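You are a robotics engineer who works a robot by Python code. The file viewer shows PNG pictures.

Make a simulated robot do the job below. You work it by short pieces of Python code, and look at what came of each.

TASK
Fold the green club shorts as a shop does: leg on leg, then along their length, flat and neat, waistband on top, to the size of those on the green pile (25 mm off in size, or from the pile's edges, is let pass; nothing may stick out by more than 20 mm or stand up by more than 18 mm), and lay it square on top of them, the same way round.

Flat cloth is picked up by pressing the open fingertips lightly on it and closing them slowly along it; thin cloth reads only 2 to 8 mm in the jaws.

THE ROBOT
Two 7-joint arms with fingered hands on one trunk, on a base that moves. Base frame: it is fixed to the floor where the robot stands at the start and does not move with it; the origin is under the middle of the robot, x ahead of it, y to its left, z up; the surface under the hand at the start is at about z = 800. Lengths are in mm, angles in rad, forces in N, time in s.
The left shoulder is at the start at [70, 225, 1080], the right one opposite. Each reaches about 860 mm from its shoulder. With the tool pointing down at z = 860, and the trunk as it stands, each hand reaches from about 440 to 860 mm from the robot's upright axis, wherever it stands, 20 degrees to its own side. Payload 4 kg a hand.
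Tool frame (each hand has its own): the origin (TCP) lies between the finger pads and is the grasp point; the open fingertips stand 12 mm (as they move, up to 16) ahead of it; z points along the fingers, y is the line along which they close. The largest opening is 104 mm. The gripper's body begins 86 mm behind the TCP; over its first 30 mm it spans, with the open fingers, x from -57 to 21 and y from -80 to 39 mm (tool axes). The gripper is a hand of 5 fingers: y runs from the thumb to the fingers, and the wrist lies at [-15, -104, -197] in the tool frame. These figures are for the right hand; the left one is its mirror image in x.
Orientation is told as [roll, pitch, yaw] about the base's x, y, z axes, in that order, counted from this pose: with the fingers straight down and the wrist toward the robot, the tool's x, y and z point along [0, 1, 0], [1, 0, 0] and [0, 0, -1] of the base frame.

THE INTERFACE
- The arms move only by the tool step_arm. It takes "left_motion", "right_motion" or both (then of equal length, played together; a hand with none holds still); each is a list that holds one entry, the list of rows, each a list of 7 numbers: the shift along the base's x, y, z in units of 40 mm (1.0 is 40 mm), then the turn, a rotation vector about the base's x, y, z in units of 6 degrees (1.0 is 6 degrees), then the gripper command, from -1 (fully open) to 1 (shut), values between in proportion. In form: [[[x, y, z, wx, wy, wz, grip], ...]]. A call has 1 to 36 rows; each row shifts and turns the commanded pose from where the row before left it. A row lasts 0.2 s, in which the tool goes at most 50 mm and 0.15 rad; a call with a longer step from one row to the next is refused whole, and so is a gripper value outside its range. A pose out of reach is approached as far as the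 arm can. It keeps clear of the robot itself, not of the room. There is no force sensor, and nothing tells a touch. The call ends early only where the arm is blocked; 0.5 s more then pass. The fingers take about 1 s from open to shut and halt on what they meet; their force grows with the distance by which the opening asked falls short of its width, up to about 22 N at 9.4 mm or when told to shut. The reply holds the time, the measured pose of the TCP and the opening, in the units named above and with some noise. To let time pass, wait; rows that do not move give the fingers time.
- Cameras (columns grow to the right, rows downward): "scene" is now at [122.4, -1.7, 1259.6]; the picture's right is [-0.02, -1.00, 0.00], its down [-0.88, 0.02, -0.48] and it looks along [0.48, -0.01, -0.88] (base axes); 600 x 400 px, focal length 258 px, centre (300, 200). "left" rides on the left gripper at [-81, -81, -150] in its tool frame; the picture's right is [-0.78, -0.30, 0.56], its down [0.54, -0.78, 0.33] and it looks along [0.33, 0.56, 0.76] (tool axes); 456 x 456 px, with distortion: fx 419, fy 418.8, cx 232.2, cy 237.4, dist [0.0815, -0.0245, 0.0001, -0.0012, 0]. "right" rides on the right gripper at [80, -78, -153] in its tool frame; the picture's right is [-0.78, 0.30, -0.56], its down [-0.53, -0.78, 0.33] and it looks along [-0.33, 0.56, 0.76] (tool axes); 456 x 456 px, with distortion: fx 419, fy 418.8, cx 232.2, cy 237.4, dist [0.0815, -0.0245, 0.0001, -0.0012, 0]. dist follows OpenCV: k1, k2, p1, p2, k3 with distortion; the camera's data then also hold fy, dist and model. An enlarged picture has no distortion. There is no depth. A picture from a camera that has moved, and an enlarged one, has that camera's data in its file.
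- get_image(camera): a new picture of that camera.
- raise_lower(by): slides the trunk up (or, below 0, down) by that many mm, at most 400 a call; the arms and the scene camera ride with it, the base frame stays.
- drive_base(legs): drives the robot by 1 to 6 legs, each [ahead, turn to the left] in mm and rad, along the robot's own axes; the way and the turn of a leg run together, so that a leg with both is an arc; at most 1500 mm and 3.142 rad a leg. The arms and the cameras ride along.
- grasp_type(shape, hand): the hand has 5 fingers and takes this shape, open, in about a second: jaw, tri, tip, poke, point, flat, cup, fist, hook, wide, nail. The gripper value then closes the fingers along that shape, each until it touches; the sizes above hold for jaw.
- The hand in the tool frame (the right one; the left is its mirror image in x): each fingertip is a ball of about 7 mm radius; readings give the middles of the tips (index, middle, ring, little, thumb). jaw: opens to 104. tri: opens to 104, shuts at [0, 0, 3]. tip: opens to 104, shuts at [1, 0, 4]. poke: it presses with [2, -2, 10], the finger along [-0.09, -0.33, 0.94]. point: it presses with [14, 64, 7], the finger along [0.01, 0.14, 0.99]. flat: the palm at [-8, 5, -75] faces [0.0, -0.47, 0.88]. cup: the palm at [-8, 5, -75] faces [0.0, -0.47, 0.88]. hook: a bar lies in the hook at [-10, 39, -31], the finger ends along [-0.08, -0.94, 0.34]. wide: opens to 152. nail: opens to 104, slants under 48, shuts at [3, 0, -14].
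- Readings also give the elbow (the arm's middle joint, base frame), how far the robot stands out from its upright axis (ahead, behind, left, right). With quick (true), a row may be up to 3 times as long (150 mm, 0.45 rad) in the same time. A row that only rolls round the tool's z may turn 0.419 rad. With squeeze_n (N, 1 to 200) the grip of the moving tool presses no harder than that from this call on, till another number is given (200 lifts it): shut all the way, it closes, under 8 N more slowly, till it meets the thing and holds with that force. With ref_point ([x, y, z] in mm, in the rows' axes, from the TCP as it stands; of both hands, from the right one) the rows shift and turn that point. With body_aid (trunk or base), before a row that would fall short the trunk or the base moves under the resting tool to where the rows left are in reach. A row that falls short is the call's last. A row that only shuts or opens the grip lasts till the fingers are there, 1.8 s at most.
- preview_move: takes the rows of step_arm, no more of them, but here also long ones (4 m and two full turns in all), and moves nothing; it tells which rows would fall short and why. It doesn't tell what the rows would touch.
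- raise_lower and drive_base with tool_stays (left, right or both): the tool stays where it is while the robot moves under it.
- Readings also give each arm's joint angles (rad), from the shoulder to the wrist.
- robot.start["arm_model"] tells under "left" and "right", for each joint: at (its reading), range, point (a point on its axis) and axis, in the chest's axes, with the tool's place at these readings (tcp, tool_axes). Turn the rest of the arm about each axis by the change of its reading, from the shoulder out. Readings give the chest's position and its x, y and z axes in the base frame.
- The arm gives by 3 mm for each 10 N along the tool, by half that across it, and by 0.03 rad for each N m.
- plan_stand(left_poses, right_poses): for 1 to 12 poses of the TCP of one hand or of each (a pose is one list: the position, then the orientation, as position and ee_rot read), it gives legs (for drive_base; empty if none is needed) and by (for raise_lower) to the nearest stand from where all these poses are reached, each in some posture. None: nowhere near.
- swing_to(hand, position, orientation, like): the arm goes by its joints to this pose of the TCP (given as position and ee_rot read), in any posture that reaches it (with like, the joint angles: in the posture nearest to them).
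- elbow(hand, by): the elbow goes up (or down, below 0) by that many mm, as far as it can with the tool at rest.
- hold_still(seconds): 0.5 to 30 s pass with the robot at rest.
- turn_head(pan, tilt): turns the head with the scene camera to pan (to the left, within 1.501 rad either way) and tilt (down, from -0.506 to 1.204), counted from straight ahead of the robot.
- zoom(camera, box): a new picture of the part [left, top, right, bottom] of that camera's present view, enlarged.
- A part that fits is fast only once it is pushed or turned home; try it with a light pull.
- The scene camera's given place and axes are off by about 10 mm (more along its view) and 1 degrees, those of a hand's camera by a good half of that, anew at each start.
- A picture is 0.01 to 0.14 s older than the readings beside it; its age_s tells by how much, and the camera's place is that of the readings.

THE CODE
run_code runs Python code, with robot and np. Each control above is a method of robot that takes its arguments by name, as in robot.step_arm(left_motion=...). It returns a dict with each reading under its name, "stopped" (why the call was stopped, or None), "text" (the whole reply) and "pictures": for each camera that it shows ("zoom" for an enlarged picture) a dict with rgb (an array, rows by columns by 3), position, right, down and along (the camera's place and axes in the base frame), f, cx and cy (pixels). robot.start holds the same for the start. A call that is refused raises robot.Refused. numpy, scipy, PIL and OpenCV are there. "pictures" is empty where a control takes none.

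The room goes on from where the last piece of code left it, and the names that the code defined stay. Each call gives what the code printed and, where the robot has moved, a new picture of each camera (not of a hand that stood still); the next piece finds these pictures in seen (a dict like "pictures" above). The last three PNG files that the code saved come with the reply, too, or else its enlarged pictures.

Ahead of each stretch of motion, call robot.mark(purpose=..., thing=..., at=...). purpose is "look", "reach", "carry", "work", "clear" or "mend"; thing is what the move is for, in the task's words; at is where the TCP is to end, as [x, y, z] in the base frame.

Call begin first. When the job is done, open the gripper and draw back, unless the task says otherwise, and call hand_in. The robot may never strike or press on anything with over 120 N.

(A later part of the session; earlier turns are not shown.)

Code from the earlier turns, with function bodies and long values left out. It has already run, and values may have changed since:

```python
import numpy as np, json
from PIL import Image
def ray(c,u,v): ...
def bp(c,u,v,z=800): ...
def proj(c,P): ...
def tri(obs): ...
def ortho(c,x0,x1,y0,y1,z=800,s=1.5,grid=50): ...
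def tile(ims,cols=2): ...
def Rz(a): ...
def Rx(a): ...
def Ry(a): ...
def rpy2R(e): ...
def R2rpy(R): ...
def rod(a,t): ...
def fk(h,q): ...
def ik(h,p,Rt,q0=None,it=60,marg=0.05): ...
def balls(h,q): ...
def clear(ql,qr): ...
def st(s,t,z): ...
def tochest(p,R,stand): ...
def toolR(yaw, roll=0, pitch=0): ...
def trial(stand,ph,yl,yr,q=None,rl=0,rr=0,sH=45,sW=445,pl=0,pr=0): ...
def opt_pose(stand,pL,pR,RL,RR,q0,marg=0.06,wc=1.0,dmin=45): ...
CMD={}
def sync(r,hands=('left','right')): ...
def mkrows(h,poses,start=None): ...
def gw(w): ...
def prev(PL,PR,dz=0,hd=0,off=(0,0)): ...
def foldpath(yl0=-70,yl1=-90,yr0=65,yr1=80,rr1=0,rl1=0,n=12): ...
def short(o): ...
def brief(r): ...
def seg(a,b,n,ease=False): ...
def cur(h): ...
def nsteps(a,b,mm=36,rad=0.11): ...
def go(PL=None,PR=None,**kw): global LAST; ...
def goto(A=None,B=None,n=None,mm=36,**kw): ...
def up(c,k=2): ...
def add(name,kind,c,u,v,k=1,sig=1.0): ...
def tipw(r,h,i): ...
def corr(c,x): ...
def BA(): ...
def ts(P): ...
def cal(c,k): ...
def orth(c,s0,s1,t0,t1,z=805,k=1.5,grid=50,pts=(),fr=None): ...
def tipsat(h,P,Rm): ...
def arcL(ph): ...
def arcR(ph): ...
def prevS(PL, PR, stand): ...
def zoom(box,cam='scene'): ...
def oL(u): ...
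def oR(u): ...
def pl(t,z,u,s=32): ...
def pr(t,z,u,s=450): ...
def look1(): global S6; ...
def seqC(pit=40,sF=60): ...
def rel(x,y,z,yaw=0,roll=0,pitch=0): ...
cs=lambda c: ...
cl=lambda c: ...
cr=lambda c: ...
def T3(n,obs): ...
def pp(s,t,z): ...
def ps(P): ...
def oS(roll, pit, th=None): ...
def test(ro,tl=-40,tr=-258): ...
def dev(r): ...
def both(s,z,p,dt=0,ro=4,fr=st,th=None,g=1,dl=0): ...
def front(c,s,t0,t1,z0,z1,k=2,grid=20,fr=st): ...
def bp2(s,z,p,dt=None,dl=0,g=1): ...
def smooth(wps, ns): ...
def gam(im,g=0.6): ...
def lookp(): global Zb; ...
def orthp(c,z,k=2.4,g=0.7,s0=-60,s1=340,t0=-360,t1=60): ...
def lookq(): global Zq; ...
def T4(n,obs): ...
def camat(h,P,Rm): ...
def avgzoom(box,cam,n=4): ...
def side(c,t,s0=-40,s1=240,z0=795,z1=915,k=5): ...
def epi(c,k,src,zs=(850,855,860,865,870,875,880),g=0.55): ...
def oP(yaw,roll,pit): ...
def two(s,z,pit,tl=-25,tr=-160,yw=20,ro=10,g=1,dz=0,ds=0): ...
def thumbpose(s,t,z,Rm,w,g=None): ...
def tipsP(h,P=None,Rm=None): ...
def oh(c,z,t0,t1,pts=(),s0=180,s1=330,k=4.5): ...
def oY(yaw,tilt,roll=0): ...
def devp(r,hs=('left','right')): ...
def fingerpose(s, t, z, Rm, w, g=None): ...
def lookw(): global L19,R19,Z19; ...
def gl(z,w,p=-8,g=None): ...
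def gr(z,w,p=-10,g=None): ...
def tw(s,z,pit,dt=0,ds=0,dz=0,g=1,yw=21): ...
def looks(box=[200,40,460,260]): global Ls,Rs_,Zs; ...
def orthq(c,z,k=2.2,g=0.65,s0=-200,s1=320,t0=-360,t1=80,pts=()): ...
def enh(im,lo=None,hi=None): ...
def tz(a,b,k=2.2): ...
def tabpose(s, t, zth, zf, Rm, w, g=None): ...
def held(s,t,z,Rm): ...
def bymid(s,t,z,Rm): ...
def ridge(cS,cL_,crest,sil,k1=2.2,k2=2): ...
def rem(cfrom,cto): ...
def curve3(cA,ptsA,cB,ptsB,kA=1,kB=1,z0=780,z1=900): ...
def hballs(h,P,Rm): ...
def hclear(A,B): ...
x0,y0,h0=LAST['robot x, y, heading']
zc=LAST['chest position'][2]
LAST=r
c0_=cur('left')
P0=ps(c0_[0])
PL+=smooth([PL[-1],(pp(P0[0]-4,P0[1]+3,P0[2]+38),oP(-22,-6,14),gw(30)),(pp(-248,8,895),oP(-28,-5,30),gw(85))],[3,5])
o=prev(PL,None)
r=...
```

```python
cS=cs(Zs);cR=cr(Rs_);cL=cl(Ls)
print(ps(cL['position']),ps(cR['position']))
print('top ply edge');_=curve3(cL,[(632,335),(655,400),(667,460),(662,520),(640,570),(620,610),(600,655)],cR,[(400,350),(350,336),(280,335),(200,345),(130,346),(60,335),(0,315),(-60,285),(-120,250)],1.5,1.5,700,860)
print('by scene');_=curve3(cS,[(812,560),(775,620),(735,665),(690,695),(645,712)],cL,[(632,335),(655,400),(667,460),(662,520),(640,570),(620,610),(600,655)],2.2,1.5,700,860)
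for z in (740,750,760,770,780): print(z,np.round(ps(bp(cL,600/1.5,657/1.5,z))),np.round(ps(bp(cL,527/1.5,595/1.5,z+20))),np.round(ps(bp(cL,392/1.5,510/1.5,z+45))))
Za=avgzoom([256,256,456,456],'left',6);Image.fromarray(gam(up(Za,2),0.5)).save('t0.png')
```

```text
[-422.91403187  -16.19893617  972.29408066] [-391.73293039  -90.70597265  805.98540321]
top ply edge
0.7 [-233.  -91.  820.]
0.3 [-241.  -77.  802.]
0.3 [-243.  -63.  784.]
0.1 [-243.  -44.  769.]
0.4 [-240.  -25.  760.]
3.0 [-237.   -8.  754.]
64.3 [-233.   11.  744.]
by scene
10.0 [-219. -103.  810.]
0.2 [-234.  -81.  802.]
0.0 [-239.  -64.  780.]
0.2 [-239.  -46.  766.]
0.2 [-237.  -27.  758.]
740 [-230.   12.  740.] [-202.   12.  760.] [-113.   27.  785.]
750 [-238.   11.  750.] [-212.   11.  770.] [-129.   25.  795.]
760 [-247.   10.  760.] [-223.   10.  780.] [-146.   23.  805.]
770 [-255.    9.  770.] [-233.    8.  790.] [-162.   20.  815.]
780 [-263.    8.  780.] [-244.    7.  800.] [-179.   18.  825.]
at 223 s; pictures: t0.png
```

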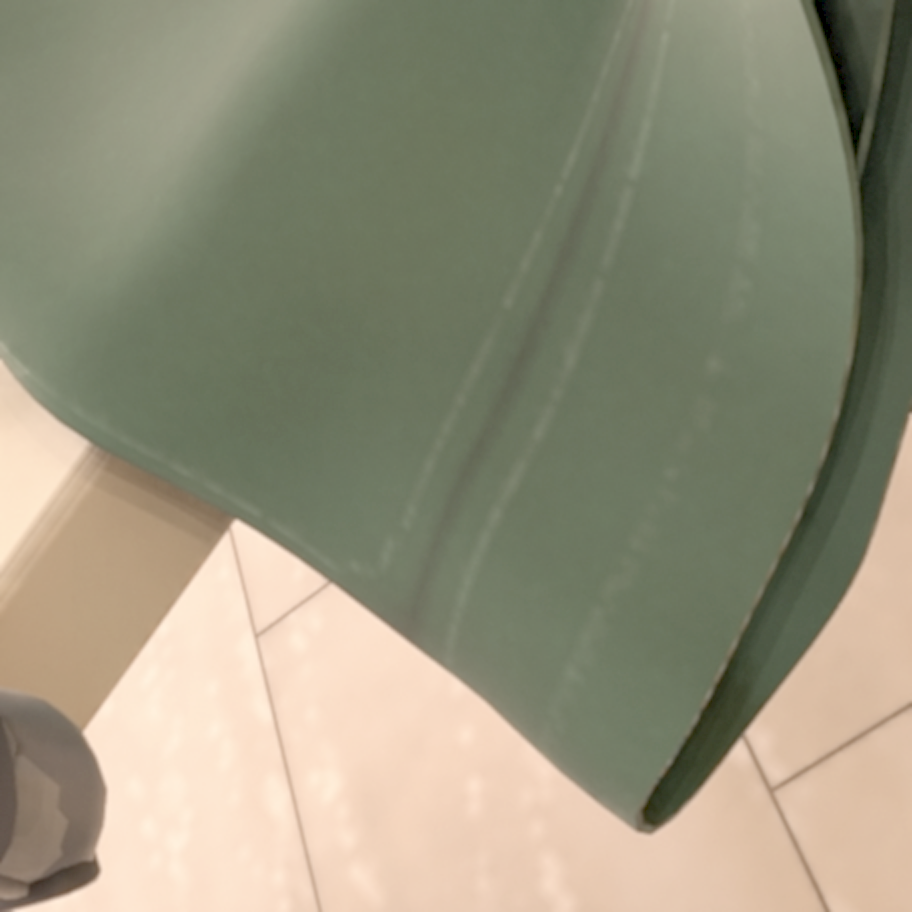

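```python
RU=(pp(-203,-128,822),oP(22,5,22),1.0)
for pit,yw in ((72,-18),(65,-20),(78,-15)):
    Rl=oP(yw,-4,pit)
    A=thumbpose(-275,4,715,Rl,104);B=thumbpose(-205,-4,712,Rl,104);C=thumbpose(-218,-6,770,oP(yw,-4,pit-6),80);D=thumbpose(-212,-8,803,oP(-22,-4,55),5)
    PL=smooth([cur('left'),(pp(-290,5,840),oP(-22,-5,52),-1),A,B,C,D],[5,5,3,3,3]);PR=seg(cur('right'),RU,7,True);PR+=[RU]*(len(PL)-7)
    print(pit,yw,short(prev(PL,PR))[:400],[hclear(a,b)[0] for a,b in zip(PL,PR)])
    print(np.round([ps(p[0]+p[1]@[0,59,4]) for p in (A,B)]),np.round(ps(B[0]+B[1]@[15,-104,-197])))
```

```text
72 -18 every row is in reach [94, 76, 56, 54, 61, 65, 76, 86, 97, 97, 88, 78, 74, 69, 64, 64, 65, 67, 70]
[[-242.  -32.  822.]
 [-172.  -40.  819.]] [-405.   38.  737.]
65 -20 every row is in reach [94, 77, 57, 54, 61, 65, 76, 86, 96, 93, 82, 73, 70, 65, 60, 59, 62, 66, 70]
[[-230.  -36.  816.]
 [-160.  -44.  813.]] [-400.   39.  762.]
78 -15 every row is in reach [94, 76, 56, 54, 61, 65, 77, 88, 99, 103, 95, 84, 79, 74, 69, 69, 69, 69, 70]
[[-252.  -27.  827.]
 [-182.  -35.  824.]] [-407.   36.  714.]
at 223 s; pictures: scene
```

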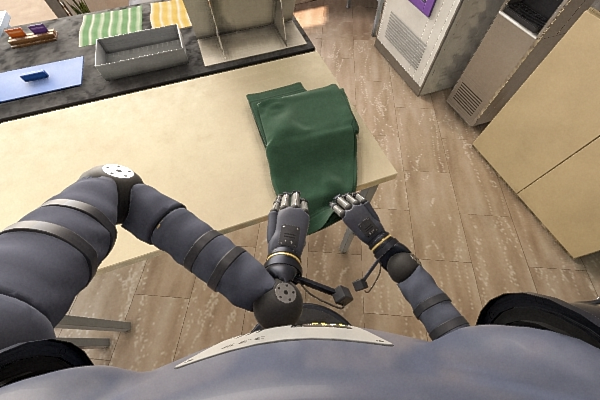

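```python
Rl=oP(-16,-4,72)
A=thumbpose(-295,4,722,Rl,104)
PL=smooth([cur('left'),(pp(-292,3,840),oP(-22,-5,52),-1),A],[5,5]);PR=seg(cur('right'),RU,7,True);PR+=[RU]*(len(PL)-7)
o=prev(PL,PR);print(short(o))
if 'every row' in o['text']:
    r=go(PL,PR);print(r['right_gripper_width'],r['left_gripper_width']);print(np.round(tipsP('left'),1))
    looks([220,130,400,260])
```

```text
every row is in reach
3.3 99.9
[[-262.7  -33.2  827.7]
 [-259.3  -17.3  831.7]
 [-260.5   -0.   837. ]
 [-276.6   16.8  842.3]
 [-295.7    5.3  719.9]]
at 225 s; pictures: scene, right, left, t0.png, t1.png
```

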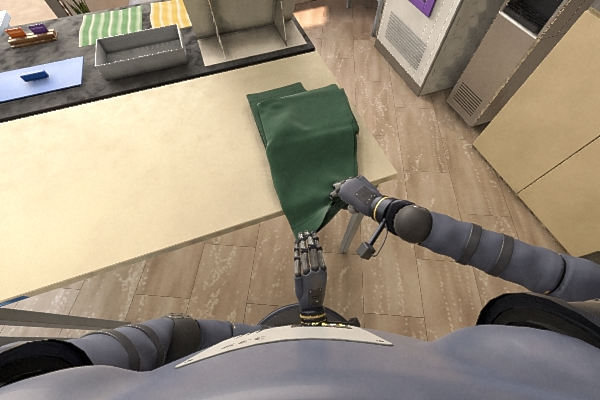

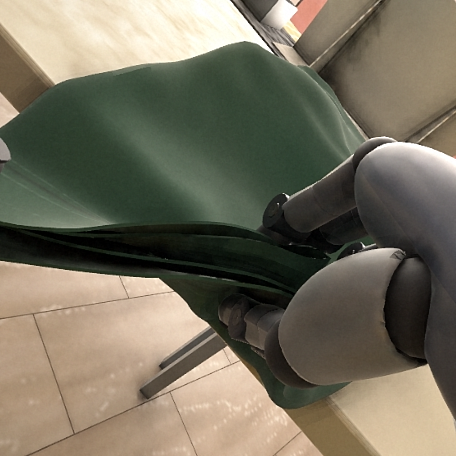

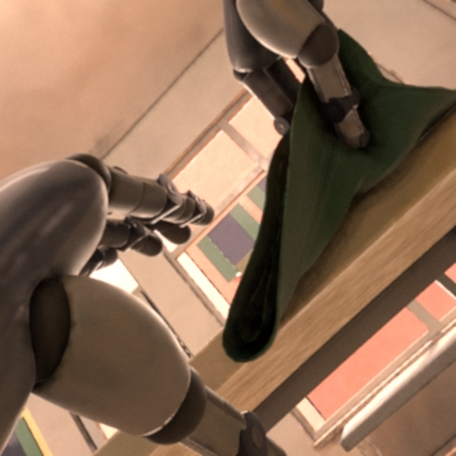

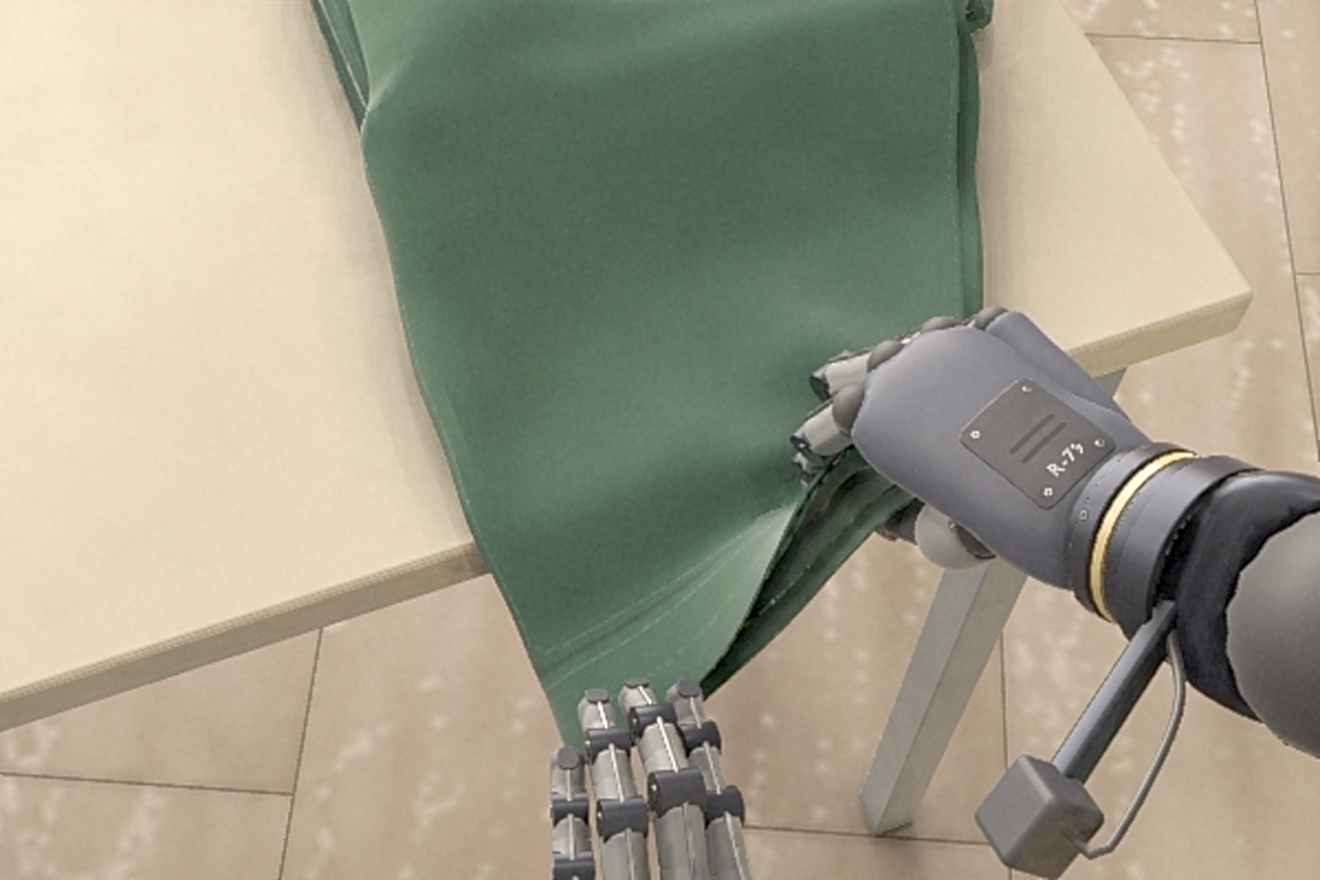

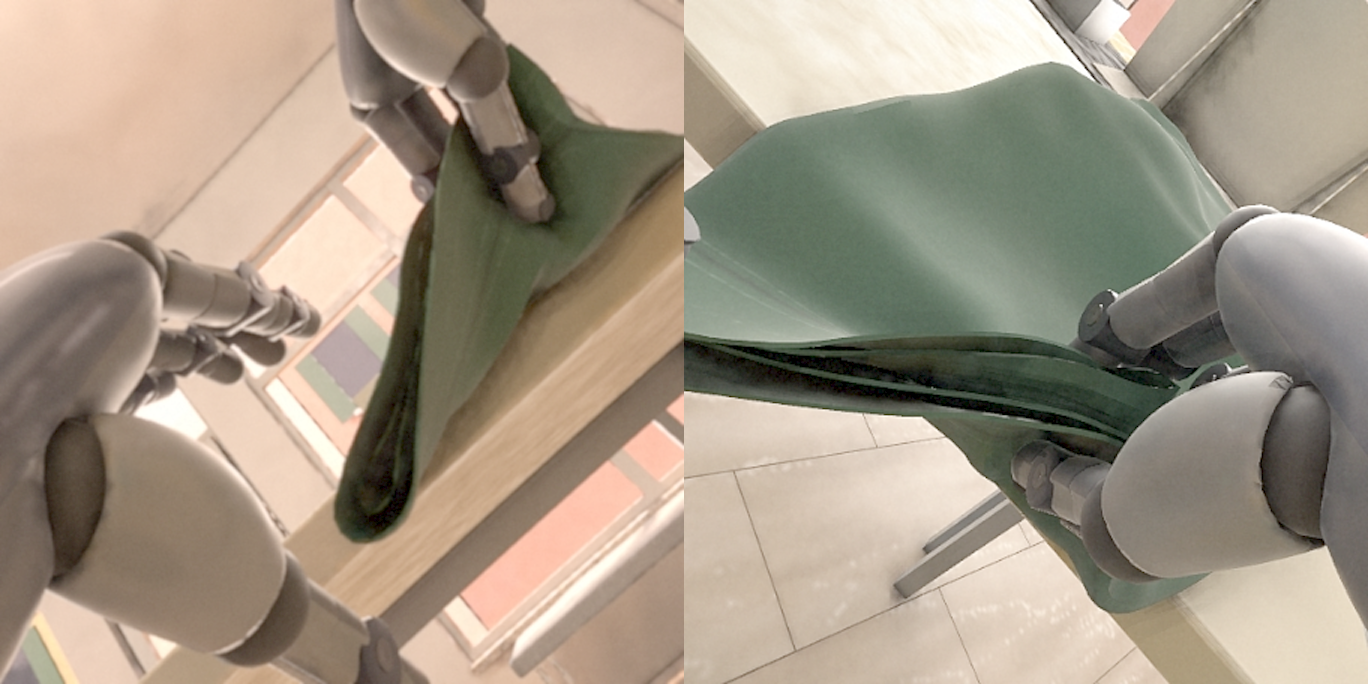

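```python
cS=cs(Zs);cR=cr(Rs_);cL=cl(Ls)
print(ps(cL['position']))
print('fold edge on the ray of the end');_=curve3(cL,[(352,535),(365,541),(380,537)],cS,[(540,665),(555,700),(578,745),(600,790),(620,830)],1.5,2.2,700,860)
print('top edge');_=curve3(cS,[(800,510),(770,570),(740,635),(705,680)],cL,[(432,200),(405,255),(385,350),(355,430),(335,500),(340,530)],2.2,1.5,700,880)
print('low edge');_=curve3(cS,[(880,530),(820,590),(760,650),(710,693)],cL,[(455,130),(435,220),(428,320),(415,440),(410,510),(385,537)],2.2,1.5,700,880)
for z in (770,780,790,800): print(z,np.round(ps(bp(cS,545/2.2,670/2.2,z))),np.round(ps(bp(cS,578/2.2,745/2.2,z))))
Za=avgzoom([190,220,340,370],'left',6);Image.fromarray(gam(up(Za,2),0.4)).save('t0.png')
```

```text
[-461.44454042  -61.53024941  730.02268558]
fold edge on the ray of the end
0.1 [-262.    1.  762.]
0.1 [-254.    2.  759.]
0.3 [-227.    4.  760.]
top edge
0.5 [-214.  -96.  846.]
0.3 [-228.  -79.  834.]
0.0 [-242.  -63.  818.]
0.4 [-249.  -47.  804.]
low edge
0.1 [-233. -119.  850.]
0.4 [-240.  -95.  831.]
0.2 [-246.  -70.  806.]
0.4 [-249.  -49.  787.]
770 [-211.    6.  770.] [-246.    4.  770.]
780 [-215.    7.  780.] [-249.    5.  780.]
790 [-219.    8.  790.] [-253.    6.  790.]
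800 [-223.    9.  800.] [-256.    7.  800.]
at 225 s; pictures: t0.png
```

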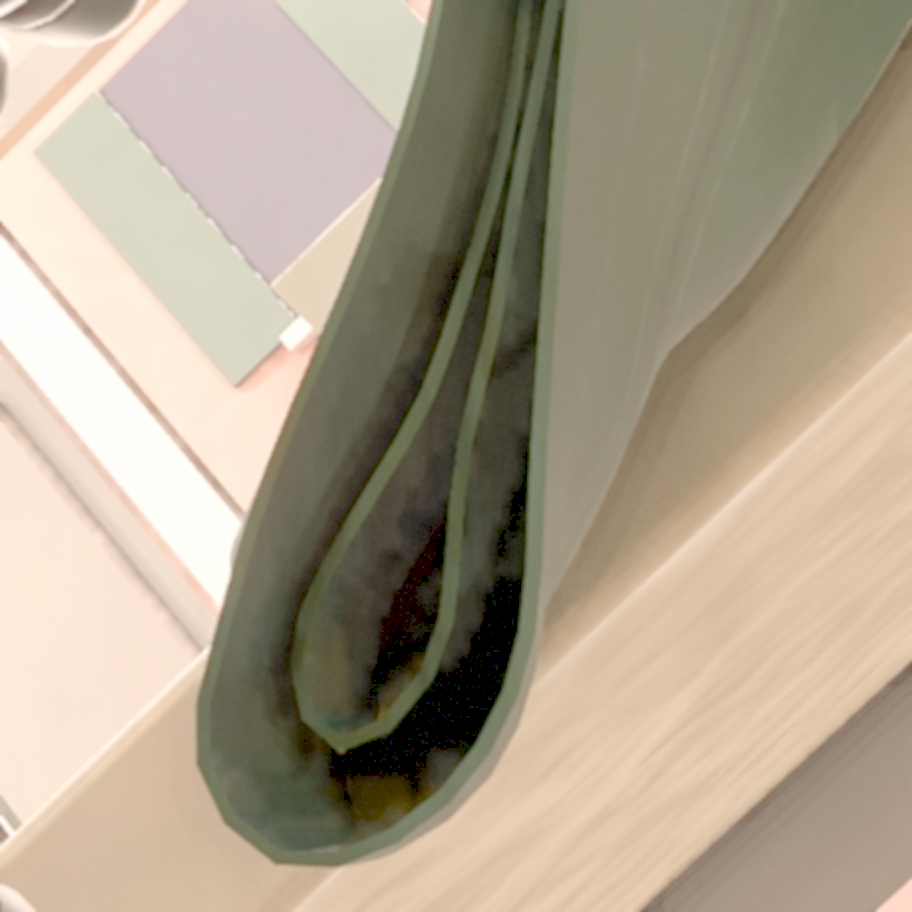

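```python
B=thumbpose(-224,-16,737,oP(-14,-4,72),100);C=thumbpose(-217,-19,790,oP(-15,-4,63),56)
PL=smooth([cur('left'),B,C],[4,5]);print([hclear(a,cur('right'))[0] for a in PL]);print(np.round([ps(p[0]+p[1]@[0,52*(1-p[2])/2+7,4]) for p in PL]))
o=prev(PL,None);print(short(o))
if 'every row' in o['text']:
    r=go(PL,None);print(r['right_gripper_width'],r['left_gripper_width']);print(np.round(tipsP('left'),1))
    looks([220,130,400,260])
```

```text
[90, 79, 69, 64, 62, 60, 59, 58, 57]
[[-237.  -34.  832.]
 [-215.  -40.  835.]
 [-198.  -43.  839.]
 [-191.  -44.  842.]
 [-188.  -42.  843.]
 [-187.  -41.  843.]
 [-186.  -39.  845.]
 [-186.  -38.  847.]
 [-187.  -37.  850.]]
every row is in reach
3.3 72.0
[[-183.4  -44.9  856.6]
 [-183.2  -26.6  855.8]
 [-184.2  -10.1  860.8]
 [-192.3    3.6  865.9]
 [-220.2  -16.4  782.7]]
at 228 s; pictures: scene, left, t0.png, t1.png
```

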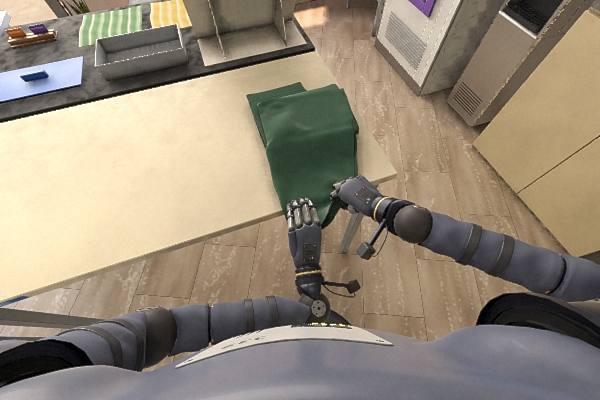

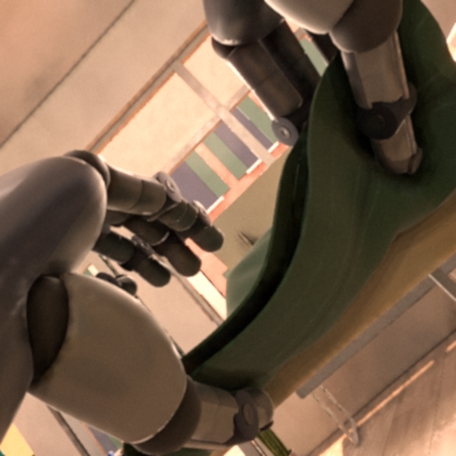

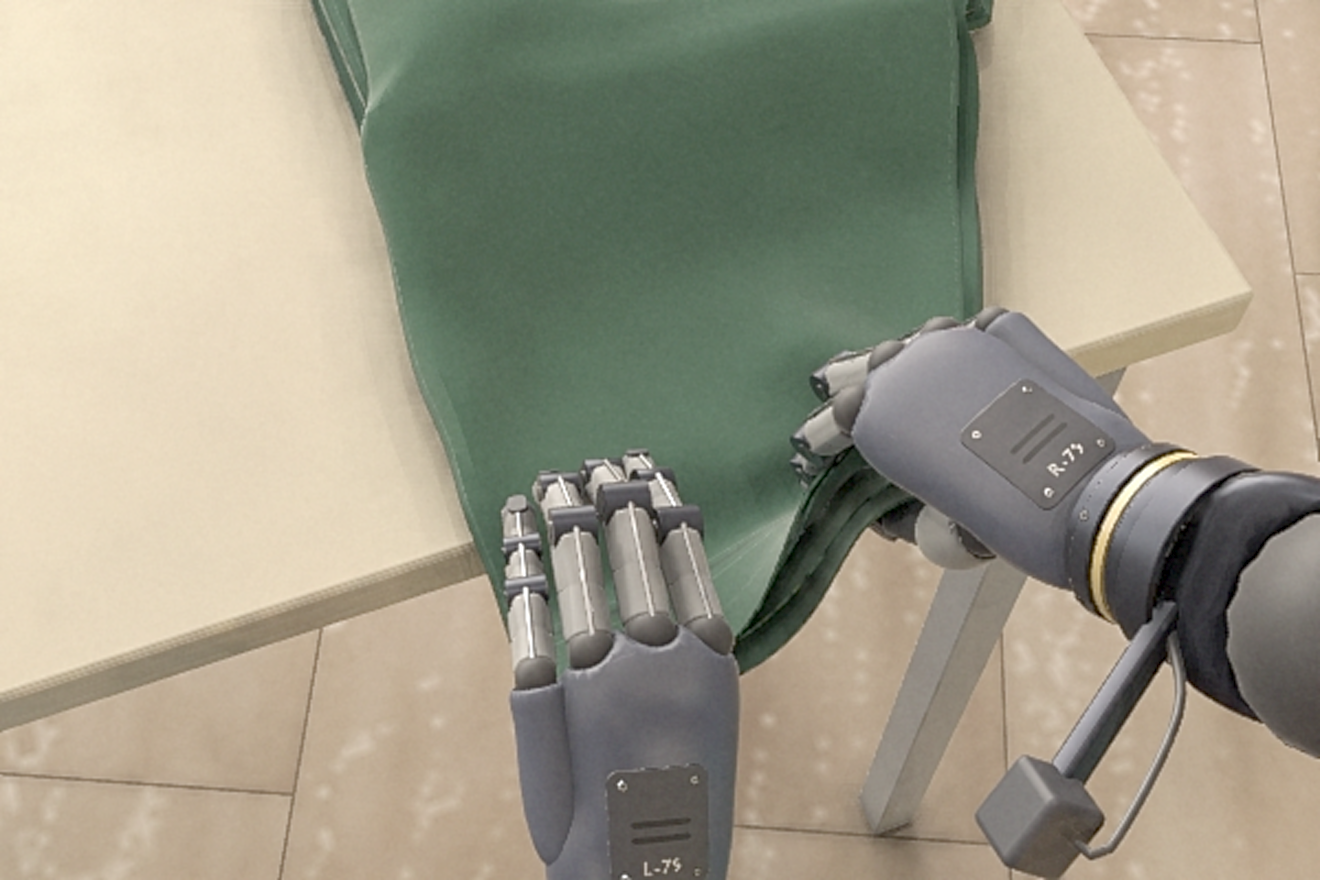

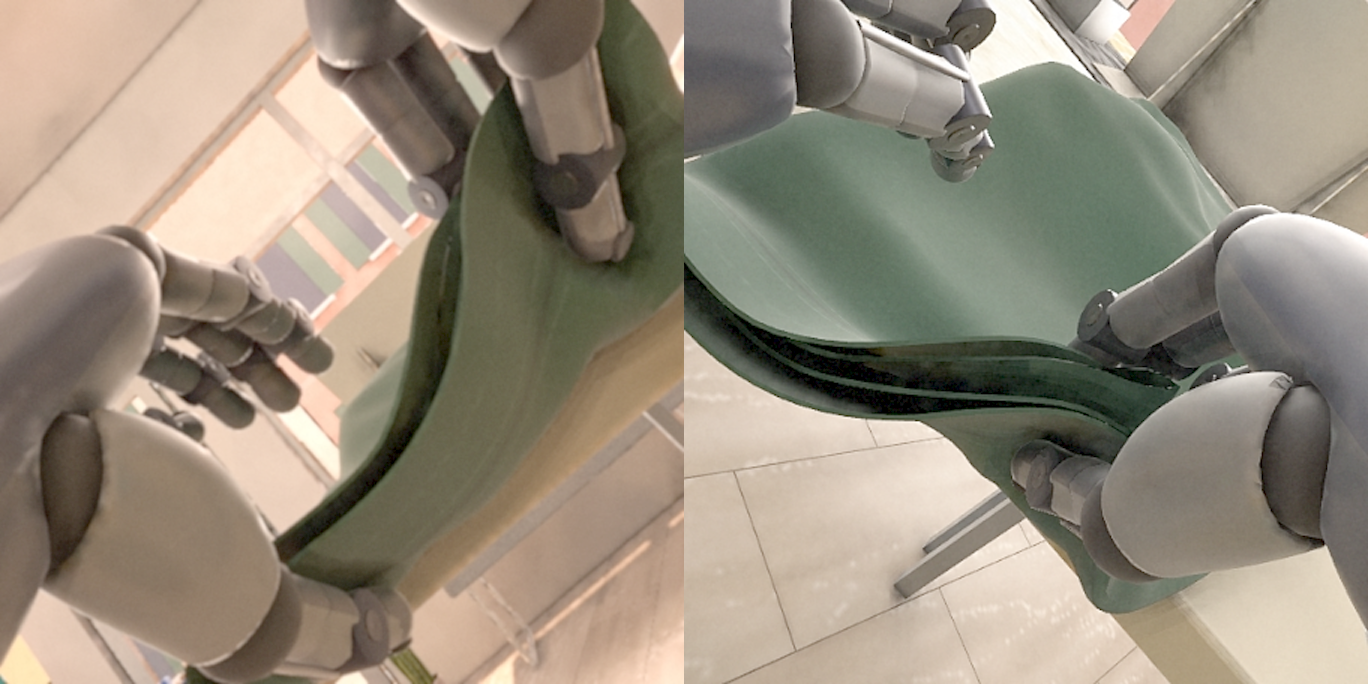

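```python
Rl=oP(-14,-4,62)
PL=[thumbpose(-216,-17,790,Rl,w) for w in (52,43,34,26,18,11,6)]+[thumbpose(-216,-17,790,Rl,5,1.0)]*3
print([hclear(a,cur('right'))[0] for a in PL])
r=go(PL,None,squeeze_n=200);print(r['right_gripper_width'],r['left_gripper_width'],r['left_fingertips']);print(np.round(tipsP('left'),1))
looks([220,130,400,260])
```

```text
[60, 62, 63, 65, 67, 69, 70, 70, 70, 70]
3.3 0.0 [[-7.6, 5.9, 5.0], [10.5, 6.7, 4.7], [27.6, -0.2, 1.4], [43.1, 2.1, -12.3], [-0.1, -11.7, 3.8]]
[[-208.7  -28.   801.2]
 [-205.6  -10.6  805.3]
 [-208.5    7.8  804. ]
 [-217.    23.2  815.2]
 [-216.2  -16.4  787.9]]
at 231 s; pictures: scene, left, t0.png, t1.png
```

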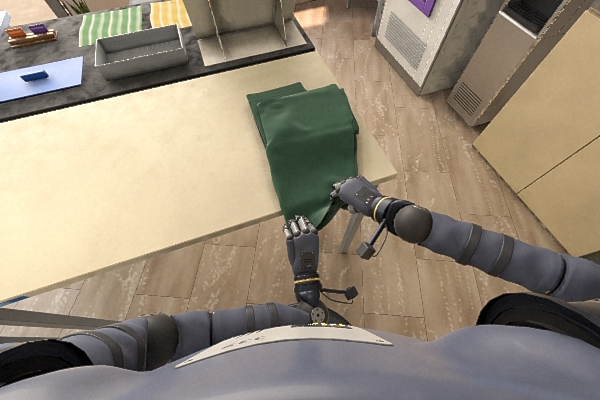

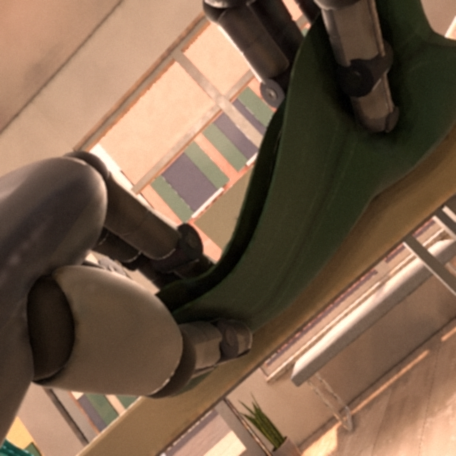

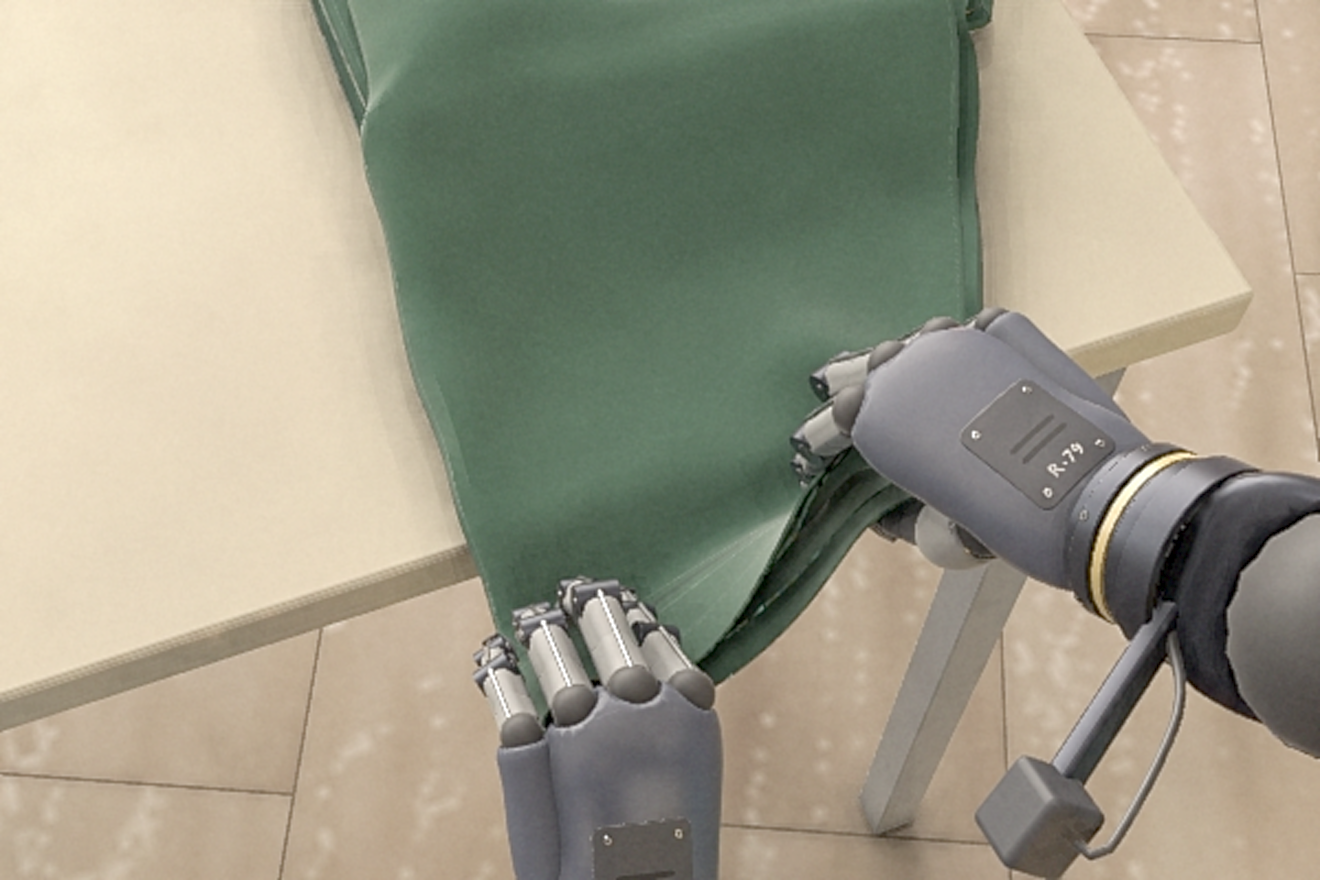

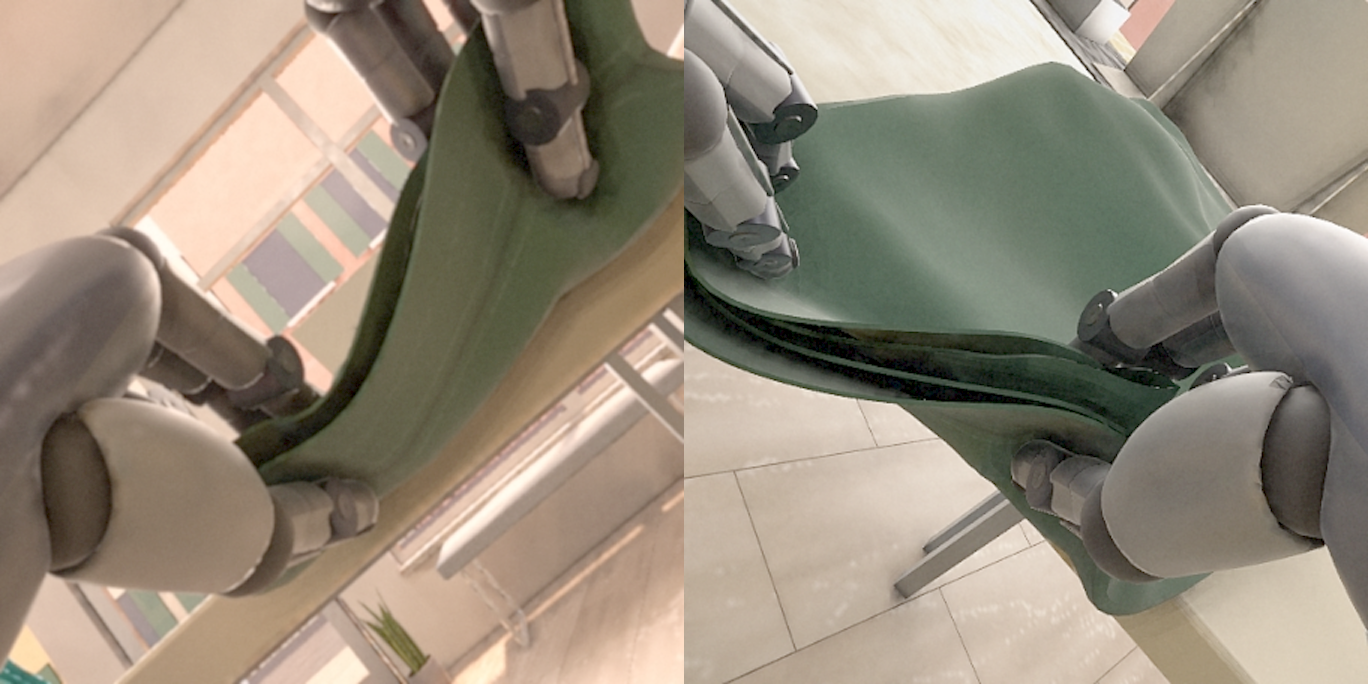

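```python
print(ps(CMD['left'][0]),ps(CMD['right'][0]),np.linalg.norm(CMD['left'][0]-CMD['right'][0]))
SP=114
def two(s,z,pL,pR,yw,tl=-27,ds=0,dz=0,g=1.0,rl=5,sp=None): return (pp(s,tl,z),oP(-yw,-rl,pL),g),(pp(s+ds,tl-(sp or SP),z+dz),oP(yw,rl,pR),g)
for yw in (8,12,16,20,25,30,35):
    print(yw,[(d,hclear(*two(0,1000,d,0,yw))[0]) for d in (0,10,15,20,25,30,40)])
print('roll 10');
for yw in (8,12,16,20,25):
    print(yw,[(d,hclear(*two(0,1000,d,0,yw,rl=10))[0]) for d in (0,10,15,20,25,30,40)])
```

```text
[-214.45644367  -19.08339015  799.6190914 ] [-203. -128.  822.] 111.780960245569
8 [(0, -52), (10, -23), (15, -5), (20, 12), (25, 29), (30, 47), (40, 72)]
12 [(0, -52), (10, -22), (15, -4), (20, 12), (25, 30), (30, 48), (40, 75)]
16 [(0, -36), (10, -16), (15, 0), (20, 16), (25, 34), (30, 51), (40, 72)]
20 [(0, -20), (10, -5), (15, 8), (20, 23), (25, 40), (30, 56), (40, 69)]
25 [(0, 0), (10, 11), (15, 22), (20, 35), (25, 50), (30, 64), (40, 65)]
30 [(0, 22), (10, 30), (15, 39), (20, 51), (25, 59), (30, 59), (40, 61)]
35 [(0, 44), (10, 51), (15, 54), (20, 54), (25, 54), (30, 55), (40, 56)]
roll 10
8 [(0, -36), (10, -16), (15, 0), (20, 17), (25, 34), (30, 51), (40, 83)]
12 [(0, -21), (10, -6), (15, 7), (20, 23), (25, 39), (30, 56), (40, 80)]
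16 [(0, -5), (10, 5), (15, 17), (20, 31), (25, 47), (30, 63), (40, 77)]
20 [(0, 10), (10, 19), (15, 30), (20, 42), (25, 56), (30, 71), (40, 74)]
25 [(0, 31), (10, 38), (15, 47), (20, 58), (25, 68), (30, 69), (40, 70)]
at 231 s; pictures: none, as the robot has not moved
```

```python
def two(s,z,p,tl=-25,ds=0,dz=0,dp=25,g=1.0,sp=114,yl=15,yr=20): return (pp(s,tl,z),oP(-yl,-5,p+dp),g),(pp(s+ds,tl-sp,z+dz),oP(yr,5,p),g)
def path2(W,ns):
    return smooth([cur('left')]+[w[0] for w in W],ns),smooth([cur('right')]+[w[1] for w in W],ns)
W=[two(-192,900,24,tl=-22,dp=34),two(-130,1020,28,dp=30),two(-40,1130,34),two(70,1230,42),two(170,1305,48),two(250,1310,52)]
PL,PR=path2(W,[4,5,5,5,5,5])
print(short(prev(PL,PR))[:600]);print([hclear(a,b)[0] for a,b in zip(PL,PR)])
W2=W+[two(225,1280,50),two(120,1240,40),two(0,1170,25),two(-110,1075,10)]
print(short(prev([w[0] for w in W2],[w[1] for w in W2]))[:900])
print(ps(np.r_[LAST['robot x, y, heading'][:2],0]))
```

```text
every row is in reach
[69, 69, 70, 62, 57, 54, 52, 51, 48, 45, 42, 38, 35, 31, 31, 31, 31, 31, 31, 31, 31, 31, 31, 31, 31, 31, 31, 31, 31]
every row is in reach
[-585.40416719  109.06491284    0.        ]
at 231 s; pictures: scene
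```

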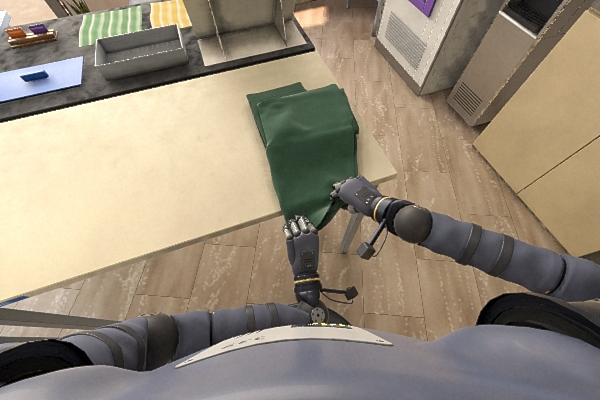

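```python
robot.mark(purpose='mend',thing='green shorts: hang them by the waistband to lay the legs flat again',at=[float(v) for v in pp(250,-82,1310)])
PL,PR=path2(W[:4],[4,5,5,5])
r=go(PL,PR);print(r['right_gripper_width'],r['left_gripper_width'],r['chest position'])
looks([180,0,420,200])
```

```text
3.3 0.0 [-312.2, -125.8, 1246.4]
at 236 s; pictures: scene, right, left, t0.png, t1.png
```

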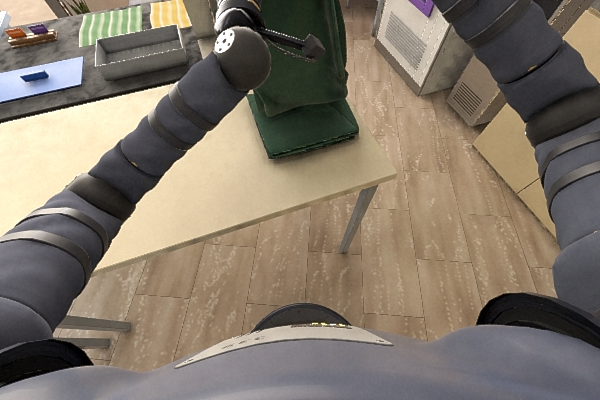

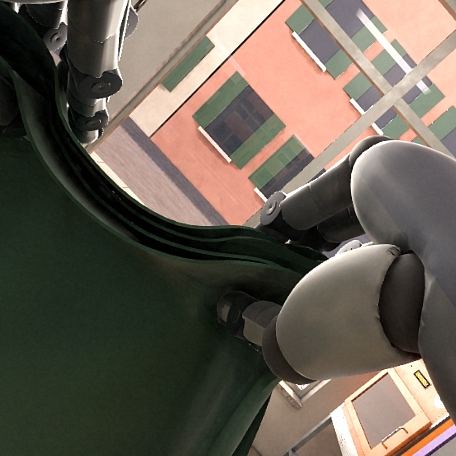

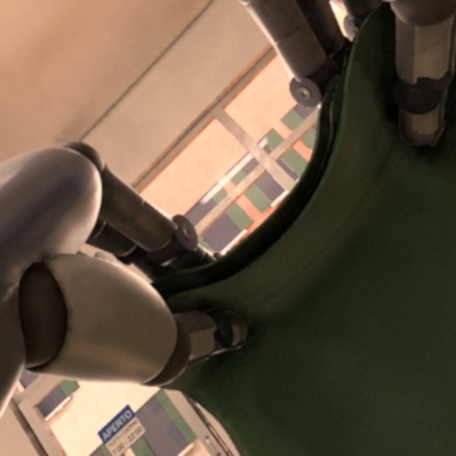

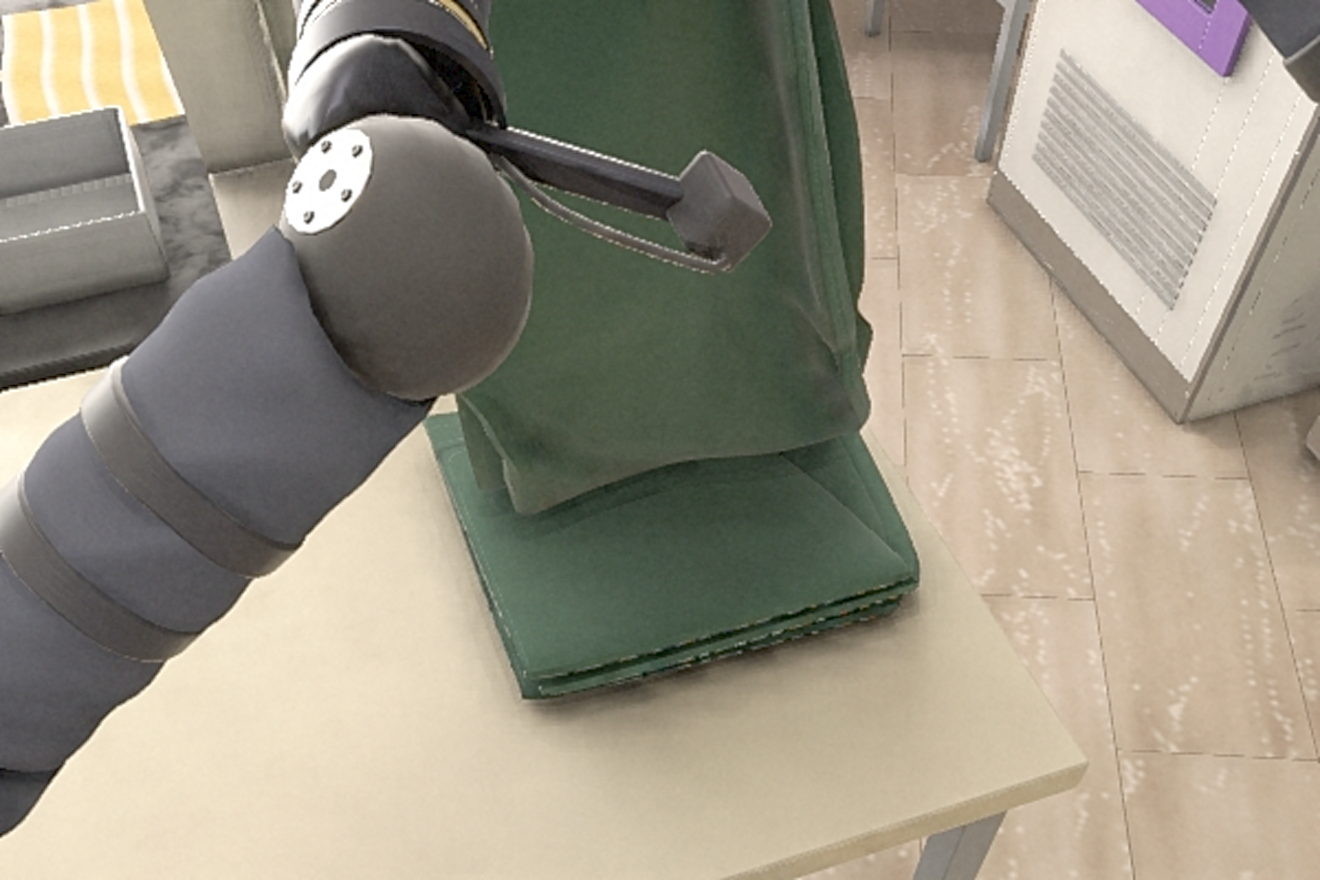

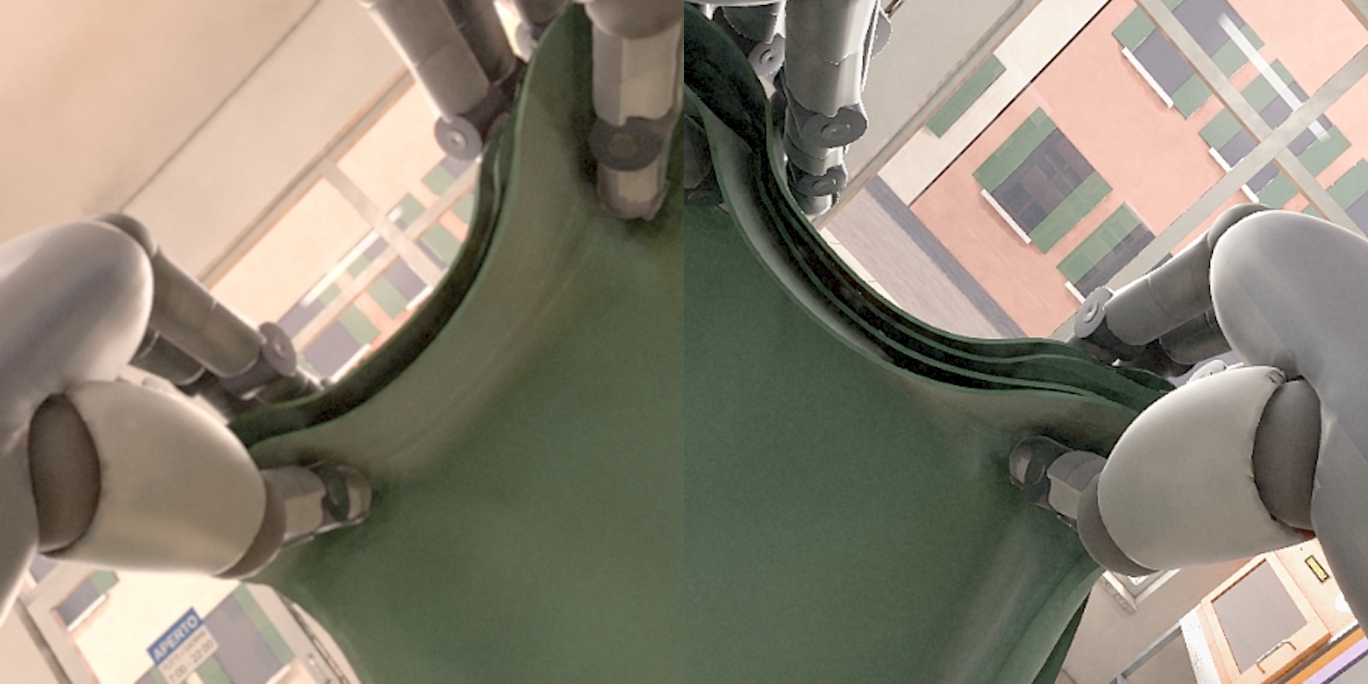

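```python
PL,PR=path2([two(165,1305,48),two(250,1315,52)],[6,6]);PL+=[PL[-1]]*3;PR+=[PR[-1]]*3
o=prev(PL,PR);print(short(o))
if 'every row' in o['text']:
    r=go(PL,PR);print(r['right_gripper_width'],r['left_gripper_width'],r['chest position'])
    looks([210,0,390,150])
```

```text
every row is in reach
2.7 0.0 [-311.3, -125.7, 1246.4]
at 241 s; pictures: scene, right, left, t0.png, t1.png
```

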